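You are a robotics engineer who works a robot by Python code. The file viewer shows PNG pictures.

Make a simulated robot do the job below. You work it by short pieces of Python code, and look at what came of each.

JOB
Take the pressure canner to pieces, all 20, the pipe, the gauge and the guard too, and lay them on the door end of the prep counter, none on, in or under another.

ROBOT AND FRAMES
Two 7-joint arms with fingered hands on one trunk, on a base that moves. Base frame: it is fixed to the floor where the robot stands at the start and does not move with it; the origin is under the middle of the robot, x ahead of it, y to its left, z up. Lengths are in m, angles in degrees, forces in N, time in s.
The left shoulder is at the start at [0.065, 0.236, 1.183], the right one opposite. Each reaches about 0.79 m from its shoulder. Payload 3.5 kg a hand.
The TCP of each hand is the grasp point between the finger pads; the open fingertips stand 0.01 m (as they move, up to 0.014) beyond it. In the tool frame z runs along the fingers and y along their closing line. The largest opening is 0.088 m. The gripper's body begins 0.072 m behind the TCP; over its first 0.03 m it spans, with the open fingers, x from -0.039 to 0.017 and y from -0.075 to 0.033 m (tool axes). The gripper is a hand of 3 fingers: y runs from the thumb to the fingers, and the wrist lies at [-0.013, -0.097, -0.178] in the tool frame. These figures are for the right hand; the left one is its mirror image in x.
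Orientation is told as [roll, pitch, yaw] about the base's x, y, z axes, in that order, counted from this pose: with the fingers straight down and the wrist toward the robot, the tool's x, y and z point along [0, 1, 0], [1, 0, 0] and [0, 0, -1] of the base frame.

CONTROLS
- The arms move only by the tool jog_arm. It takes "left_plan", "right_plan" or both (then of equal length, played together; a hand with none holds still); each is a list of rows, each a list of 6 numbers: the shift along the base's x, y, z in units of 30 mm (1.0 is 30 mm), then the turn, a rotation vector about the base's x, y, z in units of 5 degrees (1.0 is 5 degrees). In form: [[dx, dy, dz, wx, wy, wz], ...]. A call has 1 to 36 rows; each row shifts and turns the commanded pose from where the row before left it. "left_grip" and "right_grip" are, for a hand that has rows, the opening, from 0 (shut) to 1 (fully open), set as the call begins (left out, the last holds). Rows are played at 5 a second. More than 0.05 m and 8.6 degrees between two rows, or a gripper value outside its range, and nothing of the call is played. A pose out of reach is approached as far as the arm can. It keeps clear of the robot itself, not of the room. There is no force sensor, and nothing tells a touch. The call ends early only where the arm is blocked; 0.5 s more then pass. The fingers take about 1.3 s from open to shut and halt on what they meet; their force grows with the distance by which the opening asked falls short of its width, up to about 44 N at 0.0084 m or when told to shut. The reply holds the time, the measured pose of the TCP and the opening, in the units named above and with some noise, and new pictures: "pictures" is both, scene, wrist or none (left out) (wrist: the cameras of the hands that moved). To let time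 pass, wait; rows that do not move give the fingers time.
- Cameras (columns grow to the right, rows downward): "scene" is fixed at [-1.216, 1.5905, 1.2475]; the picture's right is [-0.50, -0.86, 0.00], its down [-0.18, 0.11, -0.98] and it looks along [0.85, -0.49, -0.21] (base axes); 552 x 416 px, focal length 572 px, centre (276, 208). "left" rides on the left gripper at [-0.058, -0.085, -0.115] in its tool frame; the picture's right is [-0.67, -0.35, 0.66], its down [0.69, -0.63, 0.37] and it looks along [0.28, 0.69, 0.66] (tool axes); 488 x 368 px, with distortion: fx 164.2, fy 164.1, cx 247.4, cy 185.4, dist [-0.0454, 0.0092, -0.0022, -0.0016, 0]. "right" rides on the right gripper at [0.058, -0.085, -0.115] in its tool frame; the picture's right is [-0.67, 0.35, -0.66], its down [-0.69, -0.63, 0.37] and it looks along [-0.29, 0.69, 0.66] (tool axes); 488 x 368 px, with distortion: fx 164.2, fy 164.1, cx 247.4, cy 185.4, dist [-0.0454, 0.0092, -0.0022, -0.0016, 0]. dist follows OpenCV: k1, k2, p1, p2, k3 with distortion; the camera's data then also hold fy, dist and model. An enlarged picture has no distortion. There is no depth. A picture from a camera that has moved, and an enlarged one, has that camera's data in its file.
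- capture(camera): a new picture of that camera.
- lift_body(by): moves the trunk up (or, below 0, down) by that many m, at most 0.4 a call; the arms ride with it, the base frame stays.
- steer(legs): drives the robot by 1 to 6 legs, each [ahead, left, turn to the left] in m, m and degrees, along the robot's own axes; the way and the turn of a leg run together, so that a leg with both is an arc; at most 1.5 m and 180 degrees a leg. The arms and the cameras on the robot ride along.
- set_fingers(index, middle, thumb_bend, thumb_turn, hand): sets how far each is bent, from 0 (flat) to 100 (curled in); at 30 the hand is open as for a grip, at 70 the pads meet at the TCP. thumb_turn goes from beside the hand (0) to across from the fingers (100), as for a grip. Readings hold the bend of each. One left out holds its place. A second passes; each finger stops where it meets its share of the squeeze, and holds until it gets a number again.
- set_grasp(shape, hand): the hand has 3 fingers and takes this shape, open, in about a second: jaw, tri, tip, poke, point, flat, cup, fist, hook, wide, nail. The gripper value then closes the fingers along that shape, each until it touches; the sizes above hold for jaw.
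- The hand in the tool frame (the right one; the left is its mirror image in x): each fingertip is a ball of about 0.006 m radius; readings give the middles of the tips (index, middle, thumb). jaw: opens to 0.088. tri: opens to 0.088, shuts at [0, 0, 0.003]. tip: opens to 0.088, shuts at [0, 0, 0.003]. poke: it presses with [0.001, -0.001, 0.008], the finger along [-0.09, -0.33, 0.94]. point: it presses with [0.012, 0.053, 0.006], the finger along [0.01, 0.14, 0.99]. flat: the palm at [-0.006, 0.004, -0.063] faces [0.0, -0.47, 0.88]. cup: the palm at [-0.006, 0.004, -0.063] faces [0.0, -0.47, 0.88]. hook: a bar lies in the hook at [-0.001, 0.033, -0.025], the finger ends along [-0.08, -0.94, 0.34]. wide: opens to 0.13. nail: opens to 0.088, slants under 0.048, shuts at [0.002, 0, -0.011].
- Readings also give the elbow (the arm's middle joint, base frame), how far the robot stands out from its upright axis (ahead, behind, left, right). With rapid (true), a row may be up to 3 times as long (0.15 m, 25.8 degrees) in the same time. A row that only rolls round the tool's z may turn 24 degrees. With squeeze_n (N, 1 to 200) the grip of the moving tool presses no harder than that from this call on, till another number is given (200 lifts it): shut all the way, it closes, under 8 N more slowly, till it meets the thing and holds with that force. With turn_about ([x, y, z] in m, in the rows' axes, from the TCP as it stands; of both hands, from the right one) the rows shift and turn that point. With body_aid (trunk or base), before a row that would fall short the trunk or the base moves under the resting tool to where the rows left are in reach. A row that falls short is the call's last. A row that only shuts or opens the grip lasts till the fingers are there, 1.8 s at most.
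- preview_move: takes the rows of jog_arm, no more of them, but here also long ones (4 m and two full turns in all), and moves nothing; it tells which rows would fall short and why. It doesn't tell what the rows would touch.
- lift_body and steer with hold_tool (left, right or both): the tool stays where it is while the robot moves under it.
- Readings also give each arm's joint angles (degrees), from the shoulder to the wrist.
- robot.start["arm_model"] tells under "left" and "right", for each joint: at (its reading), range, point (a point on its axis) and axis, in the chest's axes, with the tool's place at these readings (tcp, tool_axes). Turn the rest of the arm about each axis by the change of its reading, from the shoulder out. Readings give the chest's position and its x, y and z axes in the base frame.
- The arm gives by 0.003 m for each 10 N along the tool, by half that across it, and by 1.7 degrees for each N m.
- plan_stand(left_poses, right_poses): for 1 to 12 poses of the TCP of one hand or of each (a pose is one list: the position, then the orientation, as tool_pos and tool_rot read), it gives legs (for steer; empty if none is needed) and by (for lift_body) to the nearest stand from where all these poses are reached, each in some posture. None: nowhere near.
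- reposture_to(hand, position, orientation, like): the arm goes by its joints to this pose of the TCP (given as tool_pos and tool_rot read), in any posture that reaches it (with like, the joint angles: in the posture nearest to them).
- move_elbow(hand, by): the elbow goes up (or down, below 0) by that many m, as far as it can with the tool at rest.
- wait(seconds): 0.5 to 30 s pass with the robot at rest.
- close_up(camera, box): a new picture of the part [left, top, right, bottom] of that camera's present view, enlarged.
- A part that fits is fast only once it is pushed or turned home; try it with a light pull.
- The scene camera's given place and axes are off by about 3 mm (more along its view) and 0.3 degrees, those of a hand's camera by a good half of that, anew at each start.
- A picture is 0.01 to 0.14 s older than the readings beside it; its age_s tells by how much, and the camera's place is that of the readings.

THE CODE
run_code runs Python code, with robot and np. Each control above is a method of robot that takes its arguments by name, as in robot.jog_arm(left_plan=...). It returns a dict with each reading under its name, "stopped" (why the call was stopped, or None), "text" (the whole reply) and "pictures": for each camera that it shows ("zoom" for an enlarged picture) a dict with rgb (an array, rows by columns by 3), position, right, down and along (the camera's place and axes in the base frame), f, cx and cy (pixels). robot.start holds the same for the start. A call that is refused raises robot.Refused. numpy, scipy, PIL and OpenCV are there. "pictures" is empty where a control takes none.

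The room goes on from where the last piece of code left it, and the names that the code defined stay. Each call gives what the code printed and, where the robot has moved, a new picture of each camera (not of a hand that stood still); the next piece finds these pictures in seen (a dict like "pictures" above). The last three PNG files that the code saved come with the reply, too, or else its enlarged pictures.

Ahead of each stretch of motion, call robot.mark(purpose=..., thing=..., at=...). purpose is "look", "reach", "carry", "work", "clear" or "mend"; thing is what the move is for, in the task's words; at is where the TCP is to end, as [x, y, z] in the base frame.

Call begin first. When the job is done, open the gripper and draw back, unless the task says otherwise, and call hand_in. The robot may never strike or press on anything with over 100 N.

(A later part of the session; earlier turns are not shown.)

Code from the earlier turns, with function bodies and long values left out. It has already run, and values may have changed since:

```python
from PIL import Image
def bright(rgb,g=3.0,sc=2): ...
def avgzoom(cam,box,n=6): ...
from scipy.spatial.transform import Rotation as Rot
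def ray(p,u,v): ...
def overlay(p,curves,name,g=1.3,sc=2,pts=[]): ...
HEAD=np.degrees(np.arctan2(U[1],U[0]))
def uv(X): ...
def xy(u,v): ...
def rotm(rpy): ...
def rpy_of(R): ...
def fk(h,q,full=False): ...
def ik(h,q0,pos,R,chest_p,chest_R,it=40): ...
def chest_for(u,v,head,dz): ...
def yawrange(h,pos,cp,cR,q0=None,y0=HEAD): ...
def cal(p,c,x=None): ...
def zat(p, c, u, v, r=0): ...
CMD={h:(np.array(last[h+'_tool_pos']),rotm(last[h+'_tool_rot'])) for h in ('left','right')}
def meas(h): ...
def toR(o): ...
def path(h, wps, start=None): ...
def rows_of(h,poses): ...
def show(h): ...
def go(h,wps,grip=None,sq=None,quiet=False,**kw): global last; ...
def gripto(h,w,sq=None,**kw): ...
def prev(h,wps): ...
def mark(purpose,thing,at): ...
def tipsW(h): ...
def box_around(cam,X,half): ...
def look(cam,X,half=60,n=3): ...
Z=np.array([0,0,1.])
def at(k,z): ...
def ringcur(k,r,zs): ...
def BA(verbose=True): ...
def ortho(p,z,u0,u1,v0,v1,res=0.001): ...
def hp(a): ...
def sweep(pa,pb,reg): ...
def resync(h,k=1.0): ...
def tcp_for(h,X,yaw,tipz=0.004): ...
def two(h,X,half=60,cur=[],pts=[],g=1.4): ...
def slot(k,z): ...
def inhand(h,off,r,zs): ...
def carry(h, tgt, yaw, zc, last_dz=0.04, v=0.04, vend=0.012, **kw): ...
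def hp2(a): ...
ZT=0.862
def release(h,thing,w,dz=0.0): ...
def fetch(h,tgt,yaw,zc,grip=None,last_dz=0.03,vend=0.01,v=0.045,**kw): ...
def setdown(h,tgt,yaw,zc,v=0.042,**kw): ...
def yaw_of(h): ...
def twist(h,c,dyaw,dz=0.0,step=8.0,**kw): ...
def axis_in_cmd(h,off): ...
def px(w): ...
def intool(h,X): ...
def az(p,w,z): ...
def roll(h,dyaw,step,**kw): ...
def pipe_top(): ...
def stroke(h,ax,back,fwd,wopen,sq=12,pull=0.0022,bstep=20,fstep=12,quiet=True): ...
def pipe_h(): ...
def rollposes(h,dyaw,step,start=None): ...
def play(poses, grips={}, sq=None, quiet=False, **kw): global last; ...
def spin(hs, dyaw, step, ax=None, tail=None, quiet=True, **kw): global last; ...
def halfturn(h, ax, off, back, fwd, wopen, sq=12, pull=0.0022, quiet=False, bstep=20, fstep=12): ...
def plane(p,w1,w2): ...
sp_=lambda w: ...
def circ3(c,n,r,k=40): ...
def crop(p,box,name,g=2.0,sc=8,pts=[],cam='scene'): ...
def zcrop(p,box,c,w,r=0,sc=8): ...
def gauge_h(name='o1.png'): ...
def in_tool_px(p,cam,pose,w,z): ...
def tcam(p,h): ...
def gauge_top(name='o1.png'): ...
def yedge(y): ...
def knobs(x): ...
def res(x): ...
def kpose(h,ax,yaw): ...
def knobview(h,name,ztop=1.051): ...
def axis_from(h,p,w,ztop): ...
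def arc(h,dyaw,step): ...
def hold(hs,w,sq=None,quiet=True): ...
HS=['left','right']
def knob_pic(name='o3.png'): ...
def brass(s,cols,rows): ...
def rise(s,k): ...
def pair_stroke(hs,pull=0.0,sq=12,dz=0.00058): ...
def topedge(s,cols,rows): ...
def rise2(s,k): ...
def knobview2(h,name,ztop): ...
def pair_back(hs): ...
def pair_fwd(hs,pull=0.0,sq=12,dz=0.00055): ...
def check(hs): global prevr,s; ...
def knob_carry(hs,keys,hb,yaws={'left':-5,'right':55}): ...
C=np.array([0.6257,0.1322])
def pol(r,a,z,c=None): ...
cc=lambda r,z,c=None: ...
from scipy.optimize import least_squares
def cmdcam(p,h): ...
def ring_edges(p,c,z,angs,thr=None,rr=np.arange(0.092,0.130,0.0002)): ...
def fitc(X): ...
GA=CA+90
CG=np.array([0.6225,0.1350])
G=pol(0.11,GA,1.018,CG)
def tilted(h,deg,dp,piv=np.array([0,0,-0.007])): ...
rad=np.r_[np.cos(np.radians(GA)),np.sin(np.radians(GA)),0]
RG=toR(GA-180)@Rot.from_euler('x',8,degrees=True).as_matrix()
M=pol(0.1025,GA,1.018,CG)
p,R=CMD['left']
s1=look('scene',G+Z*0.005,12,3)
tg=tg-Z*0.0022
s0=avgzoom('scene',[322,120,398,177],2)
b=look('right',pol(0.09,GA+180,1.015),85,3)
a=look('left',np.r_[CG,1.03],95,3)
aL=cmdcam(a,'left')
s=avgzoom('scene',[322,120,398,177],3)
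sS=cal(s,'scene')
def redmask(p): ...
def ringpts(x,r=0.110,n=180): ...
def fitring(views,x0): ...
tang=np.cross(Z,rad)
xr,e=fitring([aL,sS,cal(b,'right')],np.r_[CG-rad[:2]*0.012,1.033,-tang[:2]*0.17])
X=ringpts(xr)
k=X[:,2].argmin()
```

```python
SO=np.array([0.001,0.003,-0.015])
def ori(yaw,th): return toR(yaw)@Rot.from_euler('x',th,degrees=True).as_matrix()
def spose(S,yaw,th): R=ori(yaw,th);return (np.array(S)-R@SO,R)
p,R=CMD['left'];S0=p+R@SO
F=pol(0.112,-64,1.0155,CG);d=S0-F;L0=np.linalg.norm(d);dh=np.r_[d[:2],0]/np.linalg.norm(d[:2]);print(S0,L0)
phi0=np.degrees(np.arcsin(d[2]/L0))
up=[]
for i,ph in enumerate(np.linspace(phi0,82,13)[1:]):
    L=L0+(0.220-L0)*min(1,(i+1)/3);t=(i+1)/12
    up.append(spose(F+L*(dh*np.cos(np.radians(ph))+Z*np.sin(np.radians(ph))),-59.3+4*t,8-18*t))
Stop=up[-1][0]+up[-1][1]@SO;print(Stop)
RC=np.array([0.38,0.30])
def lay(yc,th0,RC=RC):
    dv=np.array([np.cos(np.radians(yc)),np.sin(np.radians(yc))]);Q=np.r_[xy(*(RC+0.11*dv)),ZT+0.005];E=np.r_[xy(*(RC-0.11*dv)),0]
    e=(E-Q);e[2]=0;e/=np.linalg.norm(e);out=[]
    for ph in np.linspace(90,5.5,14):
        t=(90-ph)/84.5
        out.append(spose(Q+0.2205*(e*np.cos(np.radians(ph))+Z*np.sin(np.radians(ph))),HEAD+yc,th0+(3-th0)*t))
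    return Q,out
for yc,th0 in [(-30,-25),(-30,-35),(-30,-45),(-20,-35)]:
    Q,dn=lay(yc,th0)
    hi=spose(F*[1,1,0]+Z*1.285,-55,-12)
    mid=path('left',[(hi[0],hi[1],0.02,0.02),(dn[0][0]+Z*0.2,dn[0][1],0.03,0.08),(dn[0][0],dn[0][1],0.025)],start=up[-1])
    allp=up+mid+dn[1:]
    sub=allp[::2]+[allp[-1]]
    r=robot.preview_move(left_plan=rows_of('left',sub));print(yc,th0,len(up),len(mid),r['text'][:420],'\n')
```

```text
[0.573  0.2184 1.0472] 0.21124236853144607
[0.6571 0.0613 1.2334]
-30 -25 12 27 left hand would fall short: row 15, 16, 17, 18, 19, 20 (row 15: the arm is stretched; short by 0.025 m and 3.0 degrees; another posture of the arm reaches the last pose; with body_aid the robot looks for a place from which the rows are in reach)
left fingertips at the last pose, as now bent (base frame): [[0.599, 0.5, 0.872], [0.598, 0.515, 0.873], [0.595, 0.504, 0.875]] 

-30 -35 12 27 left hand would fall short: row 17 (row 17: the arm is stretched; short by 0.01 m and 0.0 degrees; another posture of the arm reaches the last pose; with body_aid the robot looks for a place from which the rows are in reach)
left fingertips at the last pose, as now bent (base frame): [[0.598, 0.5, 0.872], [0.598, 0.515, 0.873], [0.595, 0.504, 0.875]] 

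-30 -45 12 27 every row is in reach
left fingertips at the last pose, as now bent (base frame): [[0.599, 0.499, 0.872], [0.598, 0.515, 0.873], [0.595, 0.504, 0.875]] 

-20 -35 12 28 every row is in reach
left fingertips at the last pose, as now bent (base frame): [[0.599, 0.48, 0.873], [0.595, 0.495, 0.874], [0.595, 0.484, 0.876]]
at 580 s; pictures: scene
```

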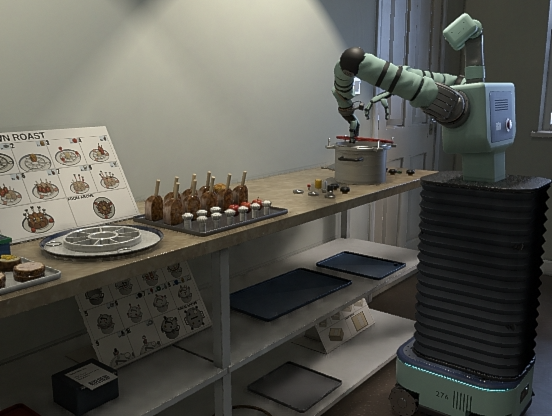

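```python
pr=CMD['right'][0]
ps={'left':up,'right':path('right',[(pr-rad*0.065,None,0.012)])}
play(ps)
s=avgzoom('scene',[300,75,420,165],3);sS=cal(s,'scene');overlay(sS,[],'o2.png',g=1.8)
b=look('right',pol(0.09,GA+180,1.04),85,3);overlay(cal(b,'right'),[],'o3.png',g=1.5)
```

```text
t=583.3 left pos [0.6563 0.0565 1.2198] rot [-0.1, -9.9, -55.4] err mm [ 0.2 -4.5  1.7] deg [ 0.   0.1 -0.1] open 0.0001 tips [[-0.0079, 0.0043, 0.0031], [0.0098, -0.0015, 0.0009], [-0.0001, 0.0023, 0.0002]] q [119.1, 43.9, -81.3, 83.3, 143.2, -57.4, 0.6] stop None
t=583.3 right pos [ 0.7561 -0.0823  1.1098] rot [0.0, 0.3, 44.4] err mm [ 2.8  0.5 -0.2] deg [-0.2  0.2 -0.6] open 0.0678 tips [[0.0052, 0.0387, 0.0044], [-0.0094, 0.0386, 0.0036], [-0.0005, -0.0403, 0.0019]] q [82.3, 79.9, -57.6, 107.0, 108.1, -77.2, 48.3] stop None
at 583 s; pictures: scene, right, left, o2.png, o3.png
```

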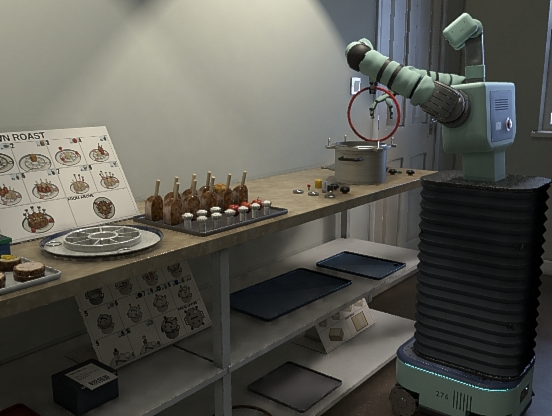

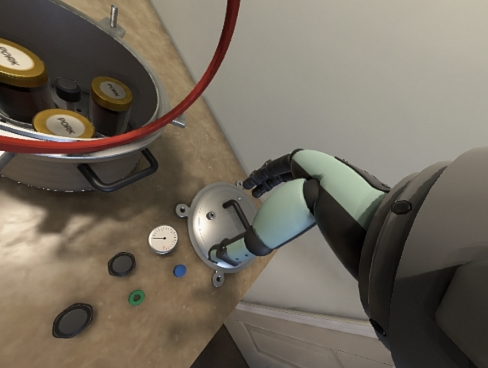

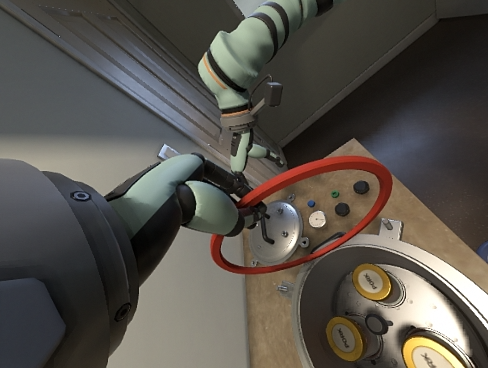

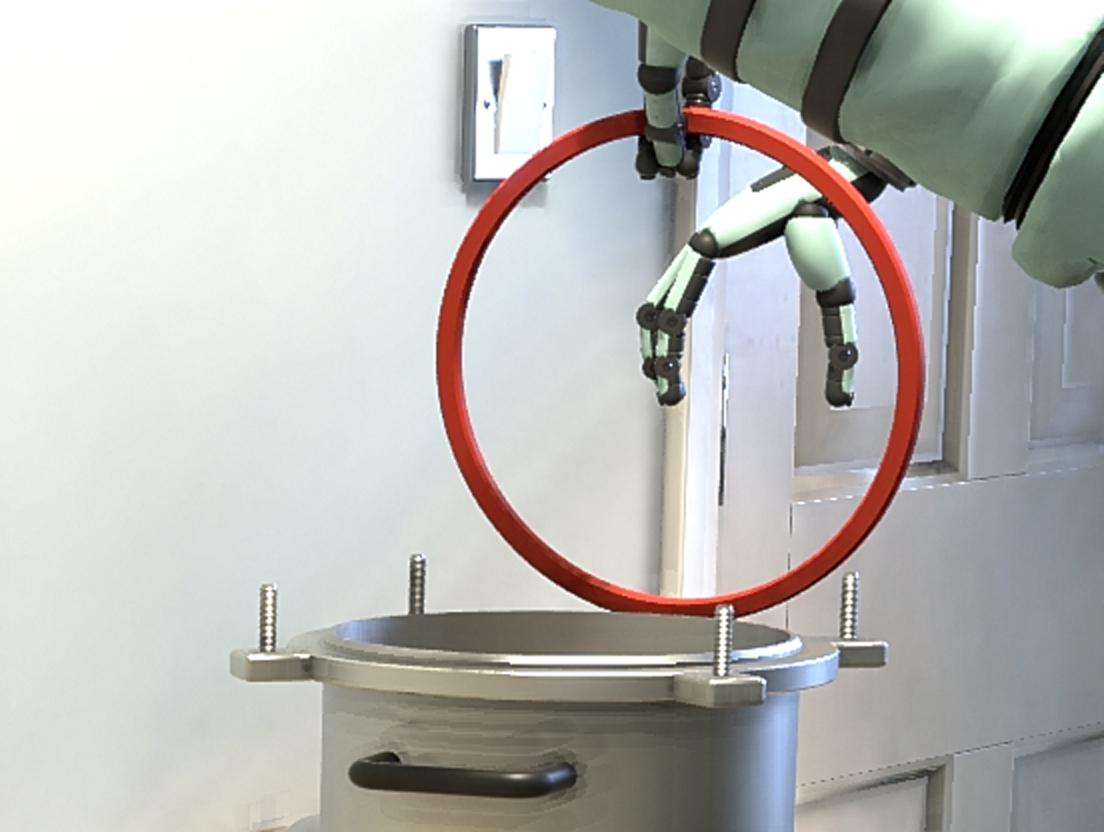

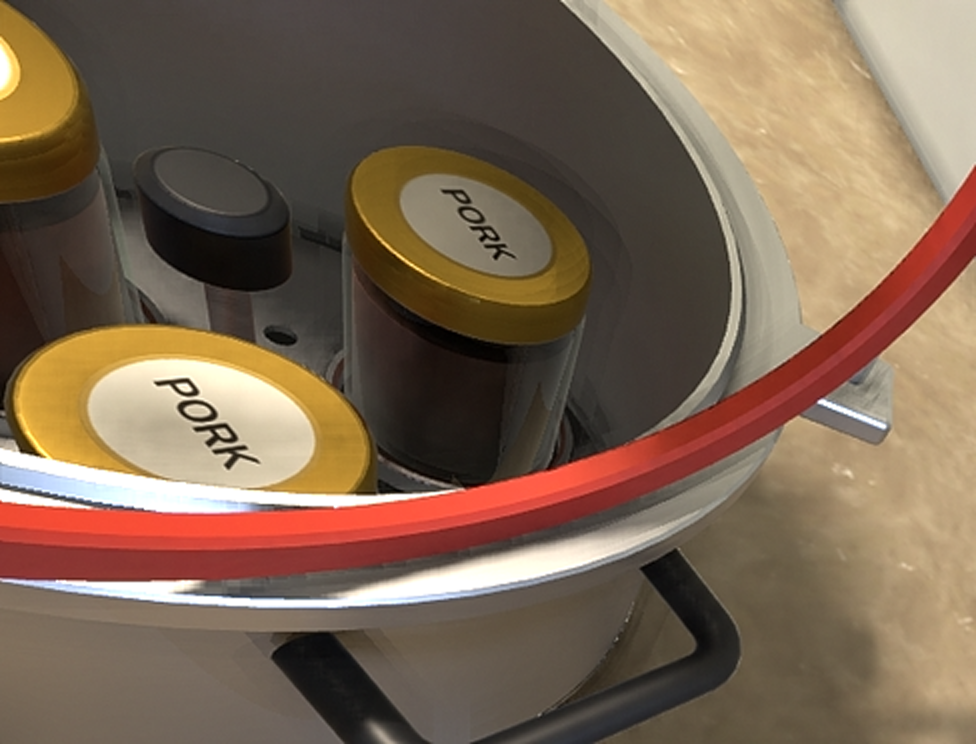

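```python
JL1=look('left',np.r_[C,0.96],75,4);JL1c=cmdcam(JL1,'left');JL1r=cal(JL1,'left')
JR1=b;JR1c=cmdcam(b,'right');JR1r=cal(b,'right')
overlay(JL1r,[],'o1.png',g=1.3)
Q,dn=lay(-24,-39,np.array([0.378,0.30]))
hi=spose(F*[1,1,0]+Z*1.285,-55,-12)
wp=[(spose(F*[1,1,0]+Z*1.245,-55,-11)[0],None,0.015,0.01),(hi[0],hi[1],0.02,0.02),(dn[0][0]+Z*0.2,dn[0][1],0.027,0.08,6),(dn[0][0]+Z*0.05,None,0.025,0.01),(dn[0][0]+Z*0.02,None,0.012)]
pp=path('left',wp);print([np.round(np.r_[uv(p[0]+p[1]@SO),(p[0]+p[1]@SO)[2]-0.226],3).tolist() for p in pp])
r=robot.preview_move(left_plan=rows_of('left',pp+dn[::2]));print(r['text'][:300])
mark('carry','gasket',dn[-1][0])
if 'every row' in r['text']:
    go('left',wp)
    s=look('scene',Q+Z*0.12,45,3);sS=cal(s,'scene');overlay(sS,[],'o2.png',g=1.8,pts=[Q])
    a=avgzoom('left',[140,60,488,368],2);aL=cal(a,'left');overlay(aL,[cc(0.116,ZT,xy(0.378,0.30))],'o3.png',pts=[Q])
```

```text
[[0.176, -0.094, 1.013], [0.178, -0.108, 1.019], [0.178, -0.111, 1.034], [0.18, -0.109, 1.052], [0.19, -0.097, 1.059], [0.207, -0.076, 1.059], [0.224, -0.056, 1.06], [0.24, -0.035, 1.06], [0.257, -0.015, 1.06], [0.274, 0.006, 1.06], [0.29, 0.026, 1.06], [0.307, 0.046, 1.061], [0.324, 0.067, 1.061], [0.34, 0.087, 1.061], [0.357, 0.107, 1.061], [0.374, 0.128, 1.061], [0.39, 0.148, 1.061], [0.407, 0.168, 1.061], [0.423, 0.189, 1.061], [0.439, 0.208, 1.06], [0.452, 0.224, 1.055], [0.463, 0.237, 1.046], [0.471, 0.246, 1.033], [0.476, 0.252, 1.016], [0.478, 0.255, 0.995], [0.478, 0.255, 0.971], [0.478, 0.255, 0.947], [0.478, 0.255, 0.922], [0.478, 0.255, 0.906], [0.478, 0.255, 0.893], [0.478, 0.255, 0.882]]
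Traceback (most recent call last):
  File "code132", line 8, in <module>
    r=robot.preview_move(left_plan=rows_of('left',pp+dn[::2]));print(r['text'][:300])
Refused: the rows must be a list of 1 to 36 entries
at 583 s; pictures: o1.png
```

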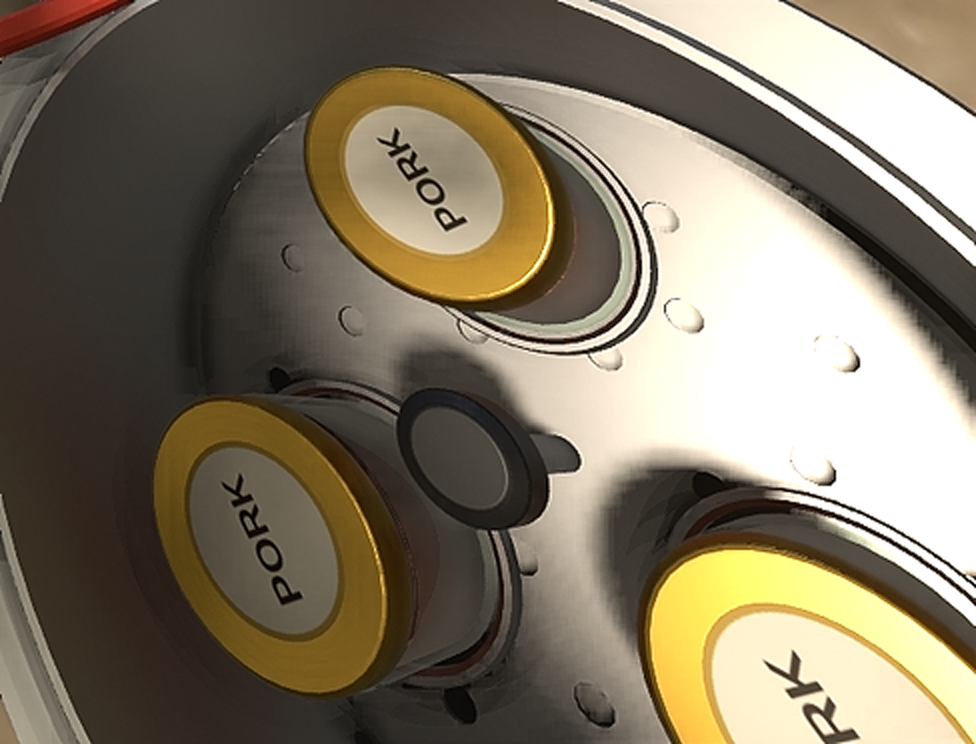

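```python
r=robot.preview_move(left_plan=rows_of('left',pp[::2]+dn[::2]+[dn[-1]]));print(r['text'][:300])
mark('carry','gasket',dn[-1][0])
if 'every row' in r['text']:
    go('left',wp)
    s=look('scene',Q+Z*0.12,45,3);sS=cal(s,'scene');overlay(sS,[],'o2.png',g=1.8,pts=[Q])
    a=avgzoom('left',[140,60,488,368],2);aL=cal(a,'left');overlay(aL,[cc(0.116,ZT,xy(0.378,0.30))],'o3.png',pts=[Q])
```

```text
every row is in reach
left fingertips at the last pose, as now bent (base frame): [[0.596, 0.485, 0.871], [0.592, 0.502, 0.874], [0.595, 0.492, 0.874]]
t=589.9 left pos [0.8231 0.4874 1.0949] rot [-0.4, -39.0, -2.2] err mm [0.4 3.1 0.9] deg [-0.3  0.  -0.1] open 0.0001 tips [[-0.0037, 0.0068, 0.0034], [0.0077, -0.0011, 0.0017], [-0.0006, 0.0033, -0.0005]] q [80.7, 45.3, -57.4, 38.2, 129.0, -25.8, -38.4] stop None
at 590 s; pictures: scene, left, o2.png, o3.png
```

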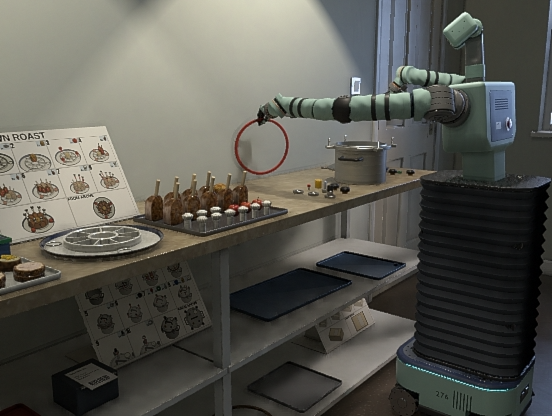

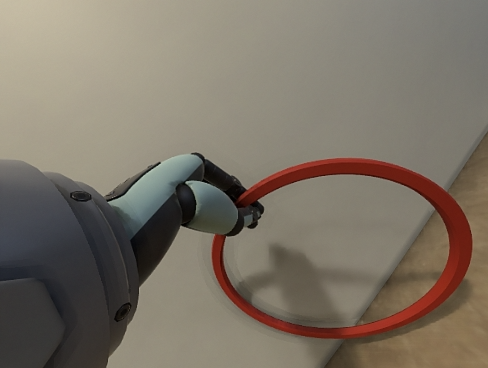

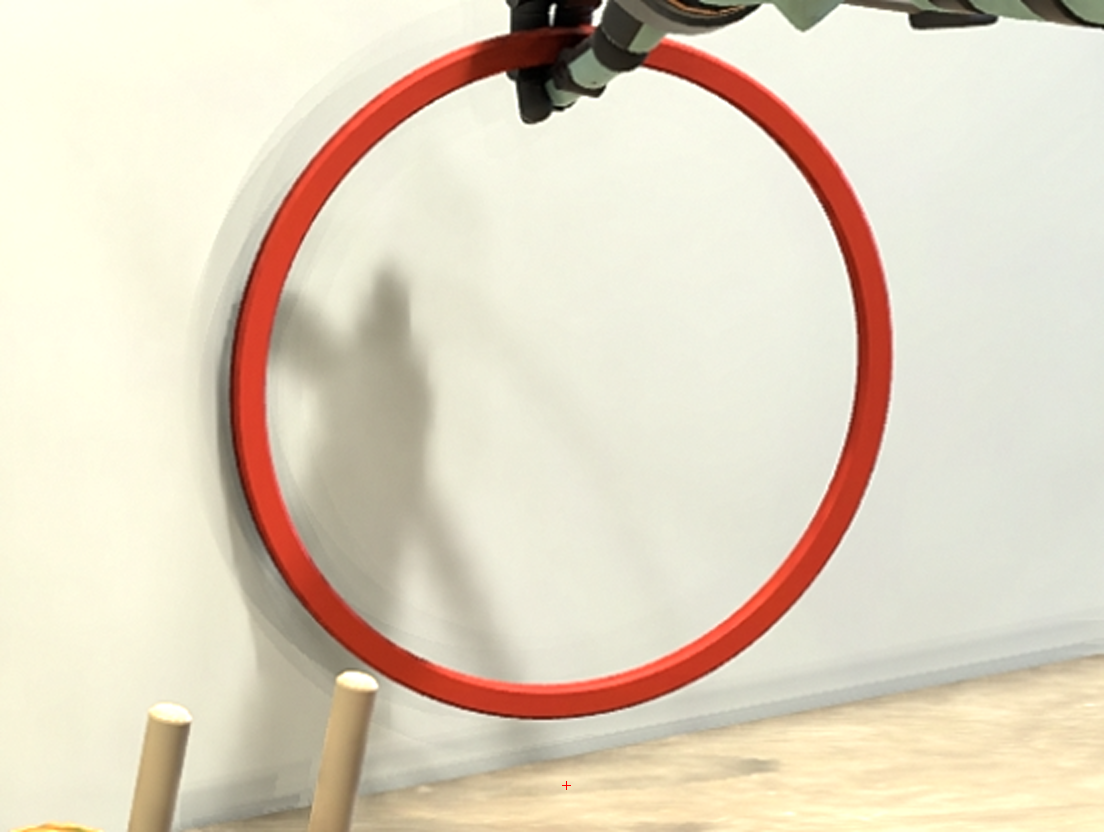

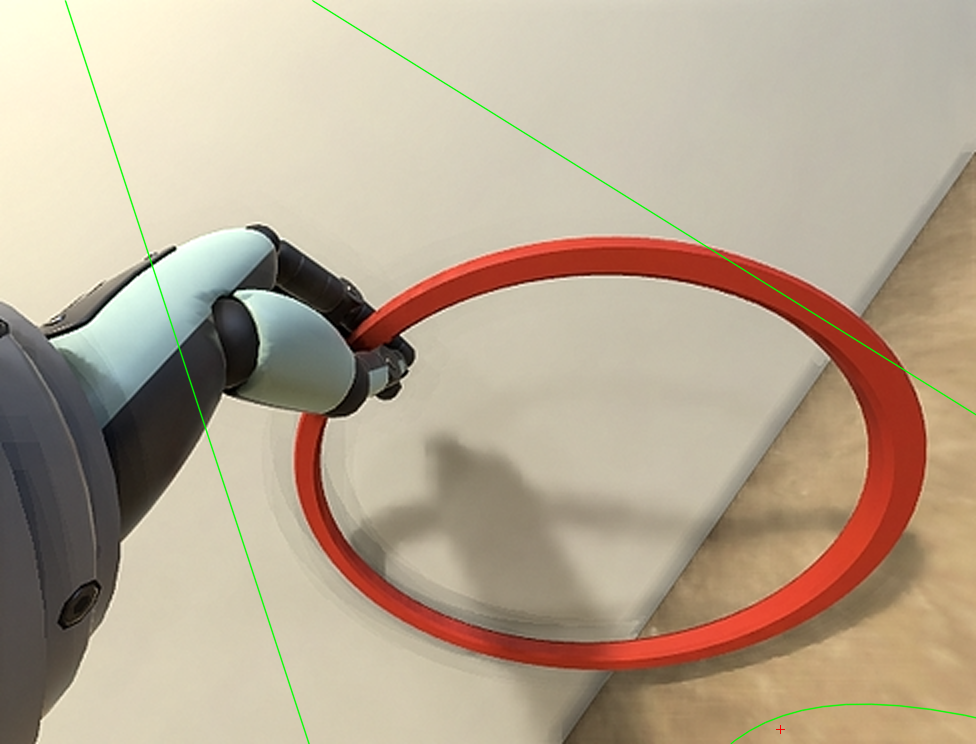

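```python
xr,e=fitring([sS,aL],np.r_[Q[:2],1.0,0.0,1.57])
X=ringpts(xr);k=X[:,2].argmin();nrm=Rot.from_rotvec([xr[3],xr[4],0]).apply(Z)
print(np.round(xr,4),e,'normal',np.round(nrm,3),np.degrees(np.arctan2(nrm[1],nrm[0]))-HEAD,'low',np.round(uv(X[k]),4),X[k,2],'high',np.round(uv(X[X[:,2].argmax()]),4),X[:,2].max(),'umax',max(uv(x)[0] for x in X),'Q',uv(Q))
p,R=meas('left');print('S',uv(p+R@SO),(p+R@SO)[2], 'top in tool',R.T@(X[X[:,2].argmax()]-p))
overlay(sS,[X,np.array([np.r_[xy(0.545,v),ZT] for v in (0,0.6)])],'o2.png',g=1.8)
```

```text
[0.8227 0.4816 1.0038 0.2249 1.4498] 0.0026927601013496377 normal [ 0.983 -0.152  0.103] -30.441137568012316 low [0.4941 0.2444] 0.8943654768280993 high [0.474 0.255] 1.1131734046514197 umax 0.5401652485716 Q [0.4785 0.2553]
S [0.48  0.258] 1.1084394410592744 top in tool [-0.0042  0.0026 -0.0214]
at 590 s; pictures: o2.png
```

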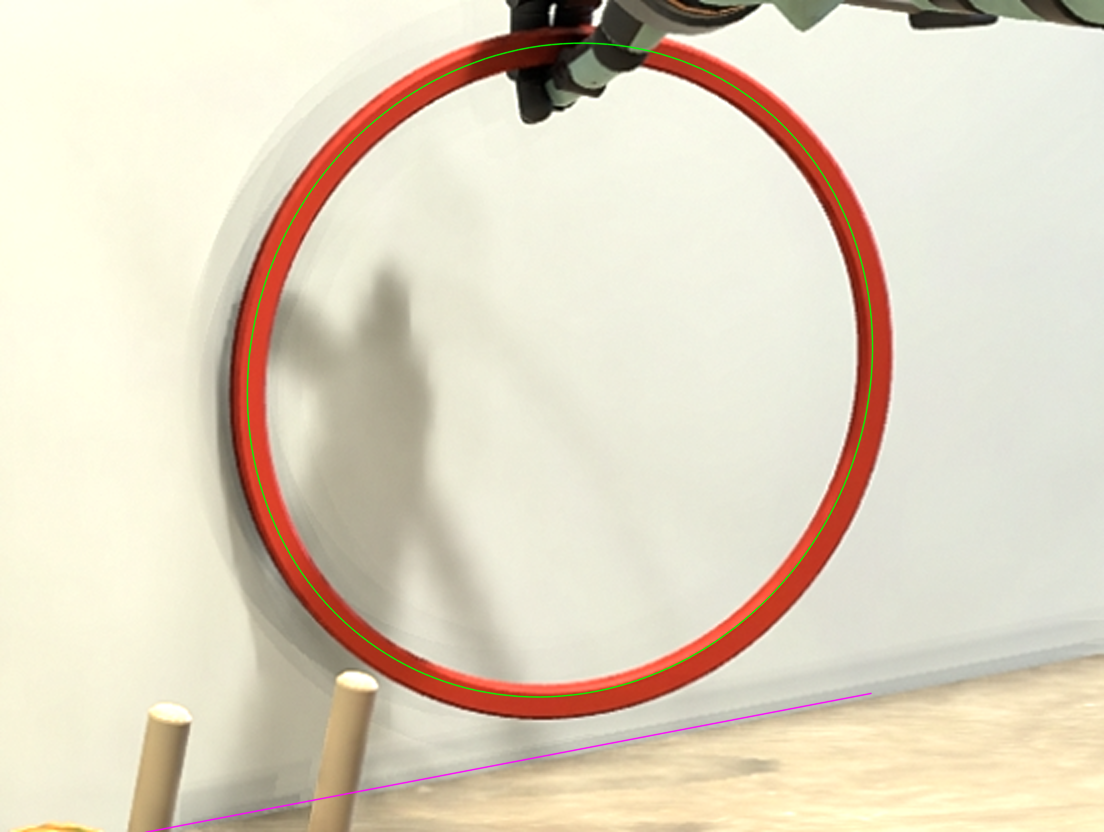

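```python
Q2=np.r_[xy(0.486,0.248),ZT+0.005];yc=-29
e=np.r_[-np.cos(np.radians(HEAD+yc)),-np.sin(np.radians(HEAD+yc)),0]
dn=[]
def sp2(ph,t,dz=0):
    R=ori(HEAD-24+(yc+24)*t,-39+41*t);so=np.array([-0.004,0.003,-0.021])*(1-t)+np.array([0.001,0.003,-0.015])*t
    return (Q2+0.218*(e*np.cos(np.radians(ph))+Z*np.sin(np.radians(ph)))-R@so+Z*dz,R)
dn=[sp2(84,0,0.014),sp2(84,0,0.002)]
phs=[81,76,70,63,56,49,42,35,28,22,16,11.5,8,5.8]
for ph in phs: dn.append(sp2(ph,(84-ph)/78.2))
print([np.round(np.r_[uv(p[0]),p[0][2]],3).tolist() for p in dn])
r=robot.preview_move(left_plan=rows_of('left',dn));print(r['text'][:300])
if 'every row' in r['text']:
    play({'left':dn})
    s=look('scene',np.r_[xy(0.33,0.31),ZT+0.02],45,3);sS=cal(s,'scene');overlay(sS,[],'o2.png',g=1.8)
    a=look('left',meas('left')[0],110,2);overlay(cal(a,'left'),[],'o3.png')
```

```text
[[0.478, 0.258, 1.08], [0.478, 0.258, 1.068], [0.467, 0.264, 1.064], [0.45, 0.273, 1.06], [0.429, 0.284, 1.053], [0.406, 0.296, 1.043], [0.385, 0.307, 1.029], [0.365, 0.317, 1.013], [0.347, 0.327, 0.995], [0.331, 0.335, 0.975], [0.318, 0.342, 0.952], [0.308, 0.347, 0.932], [0.301, 0.35, 0.911], [0.296, 0.352, 0.895], [0.294, 0.353, 0.882], [0.293, 0.354, 0.874]]
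every row is in reach
left fingertips at the last pose, as now bent (base frame): [[0.612, 0.503, 0.872], [0.606, 0.515, 0.873], [0.609, 0.507, 0.876]]
t=594.3 left pos [0.6056 0.5084 0.8762] rot [-0.2, 2.0, -7.4] err mm [-1.  -0.6  2.1] deg [-0.2  0.  -0. ] open 0.0001 tips [[-0.0057, 0.0029, 0.0025], [0.0092, 0.0, 0.0018], [0.0003, 0.0041, -0.0009]] q [74.3, 69.0, -87.4, 71.9, 120.8, -37.4, -10.5] stop None
at 594 s; pictures: scene, left, o2.png, o3.png
```

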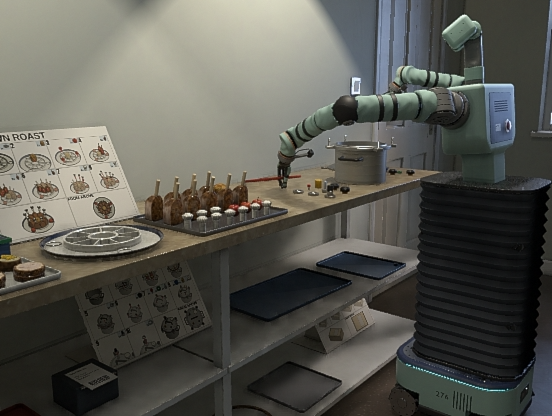

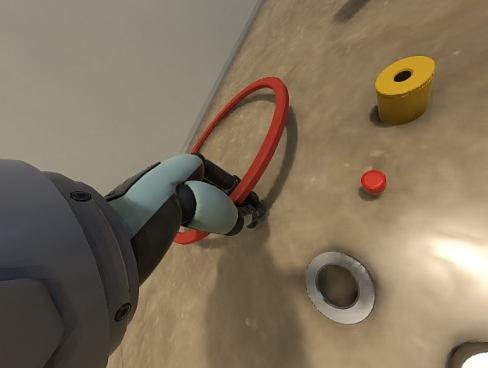

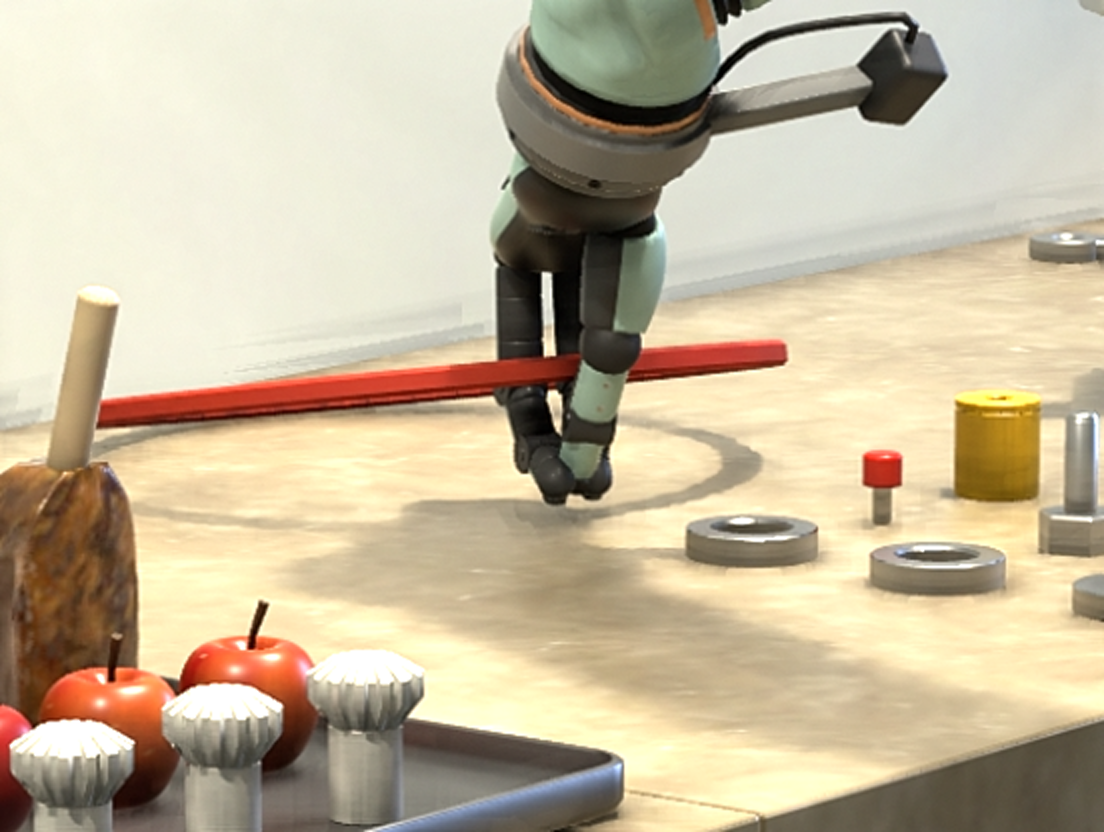

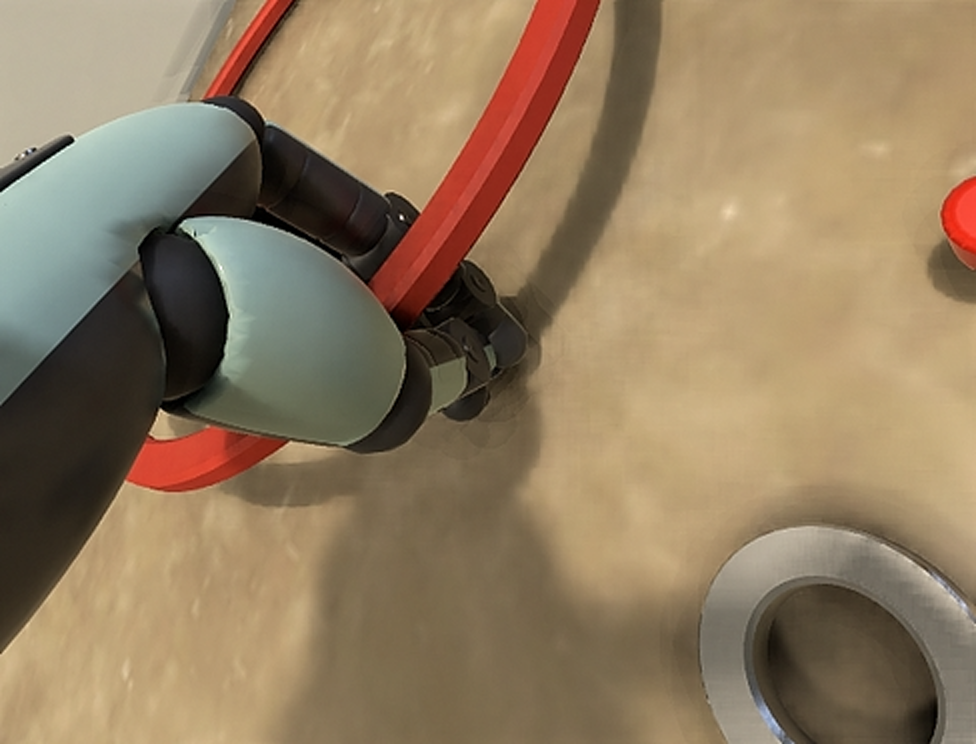

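```python
p,R=CMD['left']
go('left',[(p+e*0.009-Z*0.003,None,0.004)])
s1=look('scene',np.r_[xy(0.33,0.31),ZT+0.02],45,2)
mark('clear','gasket',p+Z*0.08)
gripto('left',0.028)
s2=look('scene',np.r_[xy(0.33,0.31),ZT+0.02],45,2)
Image.fromarray(np.vstack([bright(q['rgb'][130:310],1.8,2) for q in (s1,s2)])).save('o2.png')
a=look('left',meas('left')[0],60,2);overlay(cal(a,'left'),[],'o3.png')
```

```text
t=595.2 left pos [0.5969 0.5085 0.8719] rot [-0.2, 2.0, -7.3] err mm [-0.8 -1.6  0.8] deg [-0.2  0.   0.1] open 0.0001 tips [[-0.0057, 0.0029, 0.0025], [0.0092, 0.0, 0.0018], [0.0003, 0.0041, -0.0009]] q [73.5, 70.6, -87.4, 74.0, 120.0, -36.4, -10.3] stop None
t=596.4 left pos [0.5966 0.5087 0.8715] rot [-0.2, 2.0, -7.4] err mm [-1.1 -1.4  0.4] deg [-0.2  0.  -0. ] open 0.0271 tips [[-0.0043, 0.0201, 0.0041], [0.009, 0.0192, 0.0038], [0.0002, -0.0218, 0.0024]] q [73.4, 70.5, -87.3, 73.9, 120.1, -36.4, -10.6] stop None
at 596 s; pictures: scene, left, o2.png, o3.png
```

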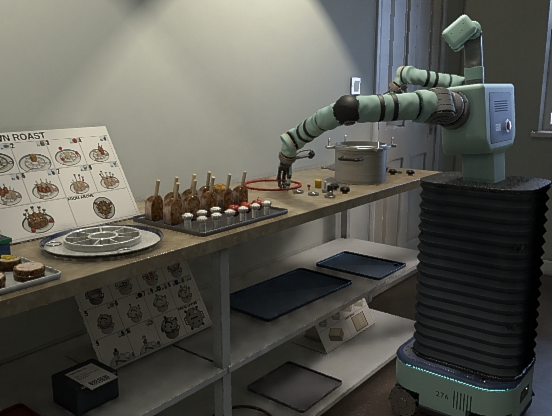

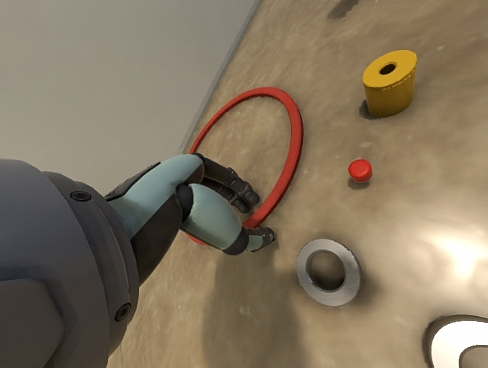

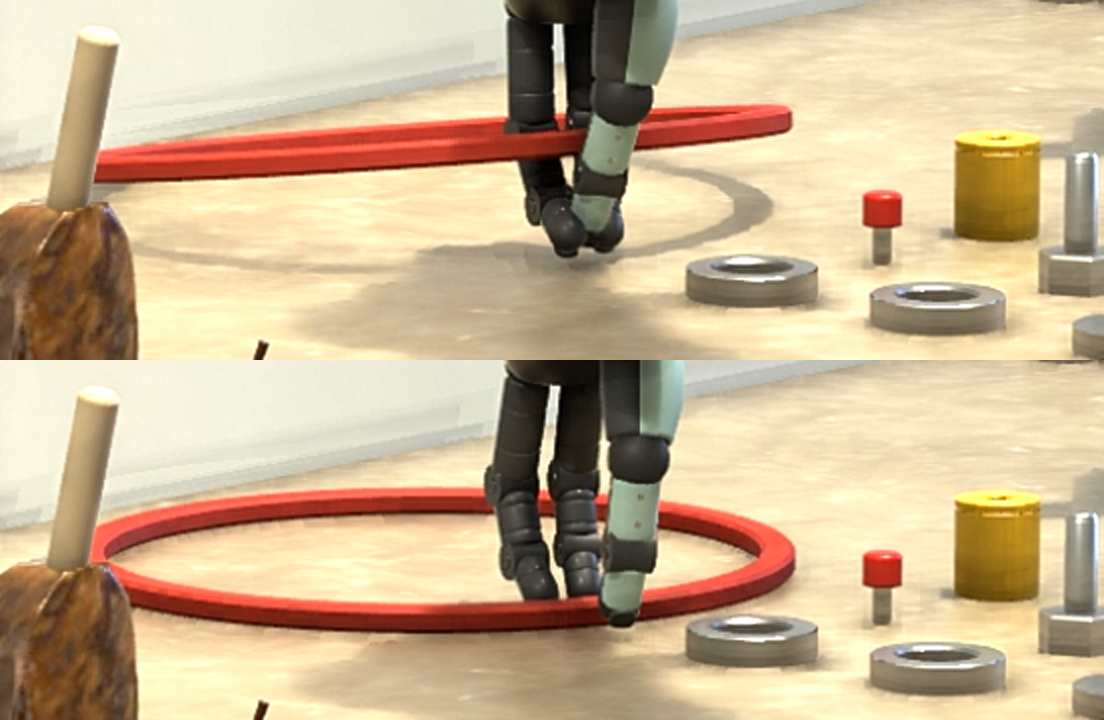

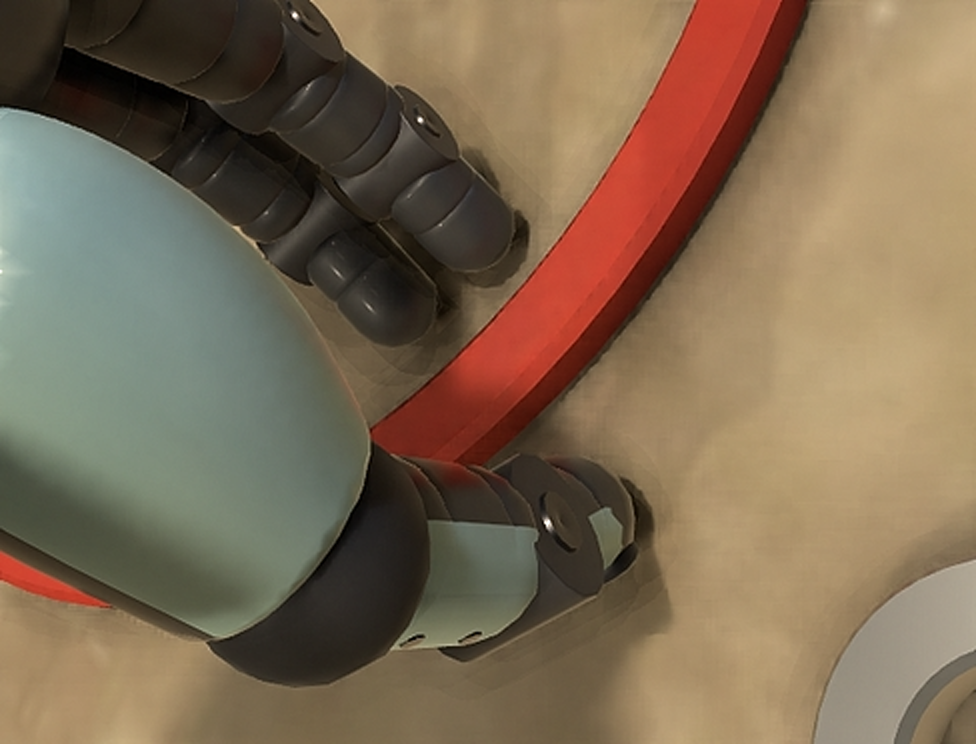

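```python
def tri2(views):
    A=np.zeros((3,3));bb=np.zeros(3);rs=[]
    for p,w in views:
        o,d=ray(p,(w[0]+0.5)/2-0.5,(w[1]+0.5)/2-0.5);d=d/np.linalg.norm(d);Mx=np.eye(3)-np.outer(d,d);A+=Mx;bb+=Mx@o;rs.append((o,Mx))
    X=np.linalg.solve(A,bb);return X,[round(float(np.linalg.norm(Mx@(X-o))),4) for o,Mx in rs]
for nm,(Lp,Rp) in {'read':(JL1r,JR1r),'cmd':(JL1c,JR1c)}.items():
    for k,(wl,wr) in {'a':((424,180),(201,417)),'b':((263,540),(476,226)),'knob':((458,446),(208,181))}.items():
        X,er=tri2([(Lp,wl),(Rp,wr)]);print(nm,k,np.round(X,4),er,np.round(np.hypot(*(X[:2]-C)),4),np.round(np.degrees(np.arctan2(*(X[:2]-C)[::-1])),1))
```

```text
read a [0.6265 0.0775 0.9762] [0.0002, 0.0002] 0.0547 -89.2
read b [0.673  0.1619 0.974 ] [0.0005, 0.0005] 0.0558 32.1
read knob [0.6254 0.1304 0.991 ] [0.0001, 0.0001] 0.0018 -99.7
cmd a [0.6247 0.0802 0.9675] [0.0032, 0.0032] 0.052 -91.1
cmd b [0.6714 0.1662 0.9673] [0.0033, 0.0033] 0.057 36.7
cmd knob [0.6231 0.1341 0.9839] [0.0032, 0.0032] 0.0032 144.7
at 596 s; pictures: none, as the robot has not moved
```

```python
JP={'a':np.array([0.6265,0.0772]),'b':np.array([0.6730,0.1617]),'c':np.array([0.5768,0.1588])};KP=np.array([0.6254,0.1312])
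cur=[cc(0.027,0.975,JP[k]) for k in 'abc']+[cc(0.014,0.988,KP),cc(0.092,0.876,C),cc(0.031,0.884,JP['a']),cc(0.027,0.963,JP['b']),cc(0.014,0.972,KP)]
overlay(JL1r,cur,'o1.png');overlay(JR1r,cur,'o2.png',g=1.6)
b=look('right',np.r_[C,0.96],75,3);overlay(cal(b,'right'),cur,'o3.png',g=1.6)
```

```text
at 596 s; pictures: o1.png, o2.png, o3.png
```

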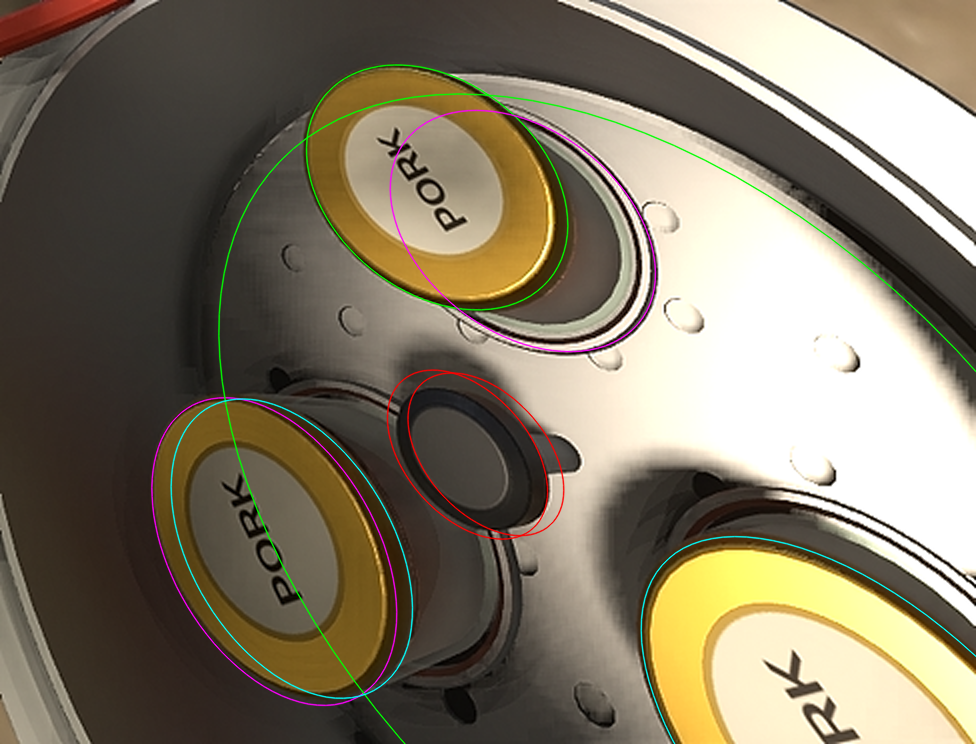

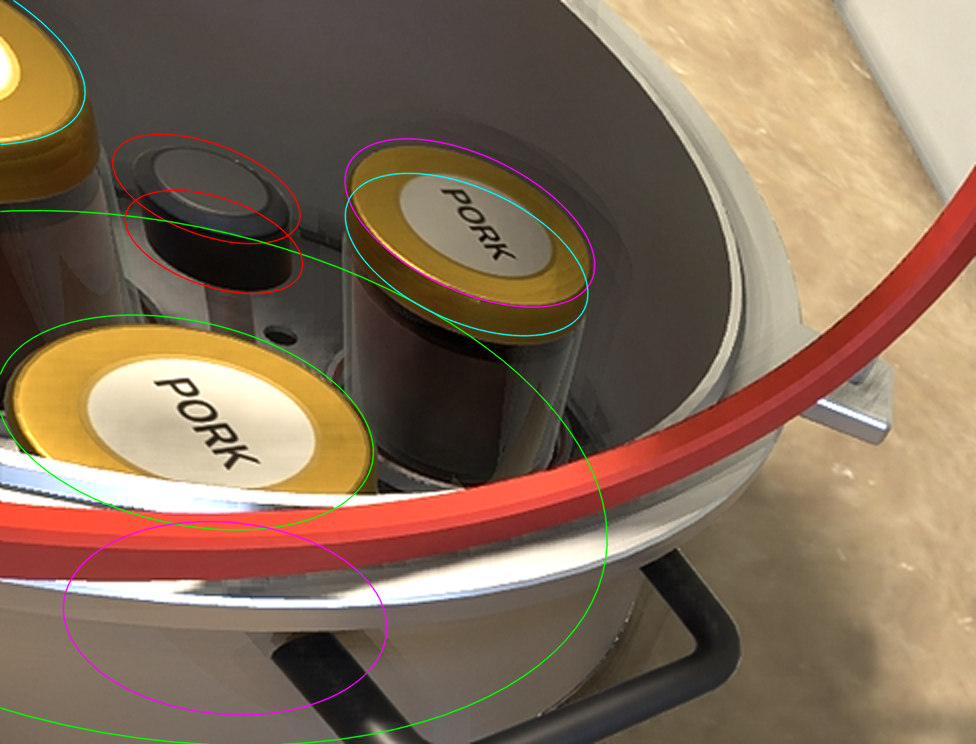

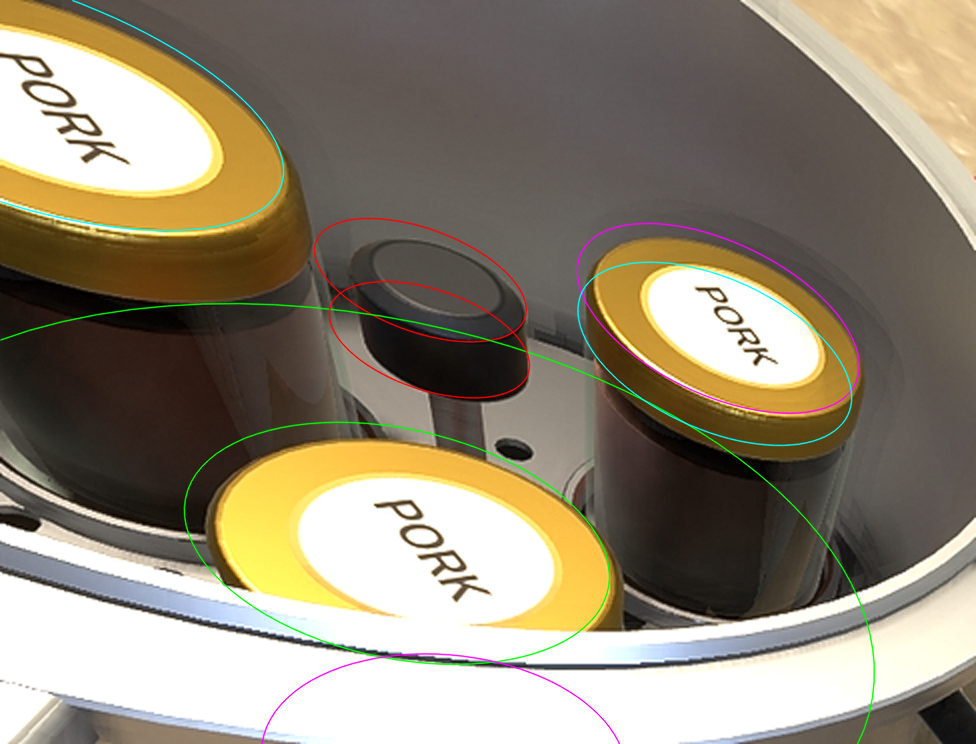

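```python
JY={'a':9,'b':-66,'c':53.5};ZG=0.9665
pl=CMD['left'][0].copy();pr=CMD['right'][0].copy()
ga=tcp_for('right',np.r_[JP['a'],ZG],JY['a'],0)
wl=pol(0.20,105,1.065)
ps={'left':path('left',[(pl+Z*0.03,None,0.012,0.01),(np.r_[pl[:2],1.03],-25,0.036,0.07),(wl,JY['b'],0.03)]),
    'right':path('right',[(ga+Z*0.125,JY['a'],0.028,0.04),(ga+Z*0.04,None,0.022)])}
for h in HS:
    r=robot.preview_move(**{h+'_plan':rows_of(h,ps[h])});print(h,len(ps[h]),r['text'][:200])
mark('reach','jar',ga)
play(ps,grips={'left':0.030,'right':0.064},sq=18)
def jarview(h,k,name,half=70):
    a=look(h,np.r_[JP[k],0.975],half,3);cur=[cc(0.026,0.975,JP[k]),cc(0.0115,0.988,KP),cc(0.100,1.016,C)]
    overlay(cmdcam(a,h),cur,name,g=1.5,pts=[np.r_[JP[k],0.975]]);return a
a=jarview('right','a','o1.png');b=jarview('left','a','o2.png',60)
```

```text
left 13 every row is in reach
left fingertips at the last pose, as now bent (base frame): [[0.577, 0.304, 1.062], [0.589, 0.31, 1.062], [0.565, 0.343, 1.064]]
right 12 every row is in reach
right fingertips at the last pose, as now bent (base frame): [[0.665, 0.093, 1.004], [0.667, 0.08, 1.005], [0.588, 0.077, 1.005]]
t=600.1 left pos [0.5755 0.3227 1.0643] rot [-0.1, -0.1, -65.7] err mm [ 1.6 -2.7 -0.7] deg [-0.1  0.1  0.3] open 0.0291 tips [[-0.0052, 0.0208, 0.0041], [0.0095, 0.0214, 0.0034], [0.0002, -0.0218, 0.0024]] q [89.4, 71.8, -73.1, 91.5, 150.9, -78.7, -31.2] stop None
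t=600.1 right pos [0.6286 0.0823 1.0095] rot [-0.1, -0.2, 8.8] err mm [2.4 3.1 3. ] deg [-0.1 -0.2 -0.2] open 0.0656 tips [[0.0051, 0.0378, 0.0041], [-0.0086, 0.0369, 0.003], [0.0003, -0.0387, 0.003]] q [102.6, 43.9, -85.9, 116.5, 95.6, -106.6, 143.4] stop None
at 600 s; pictures: scene, right, left, o1.png, o2.png
```

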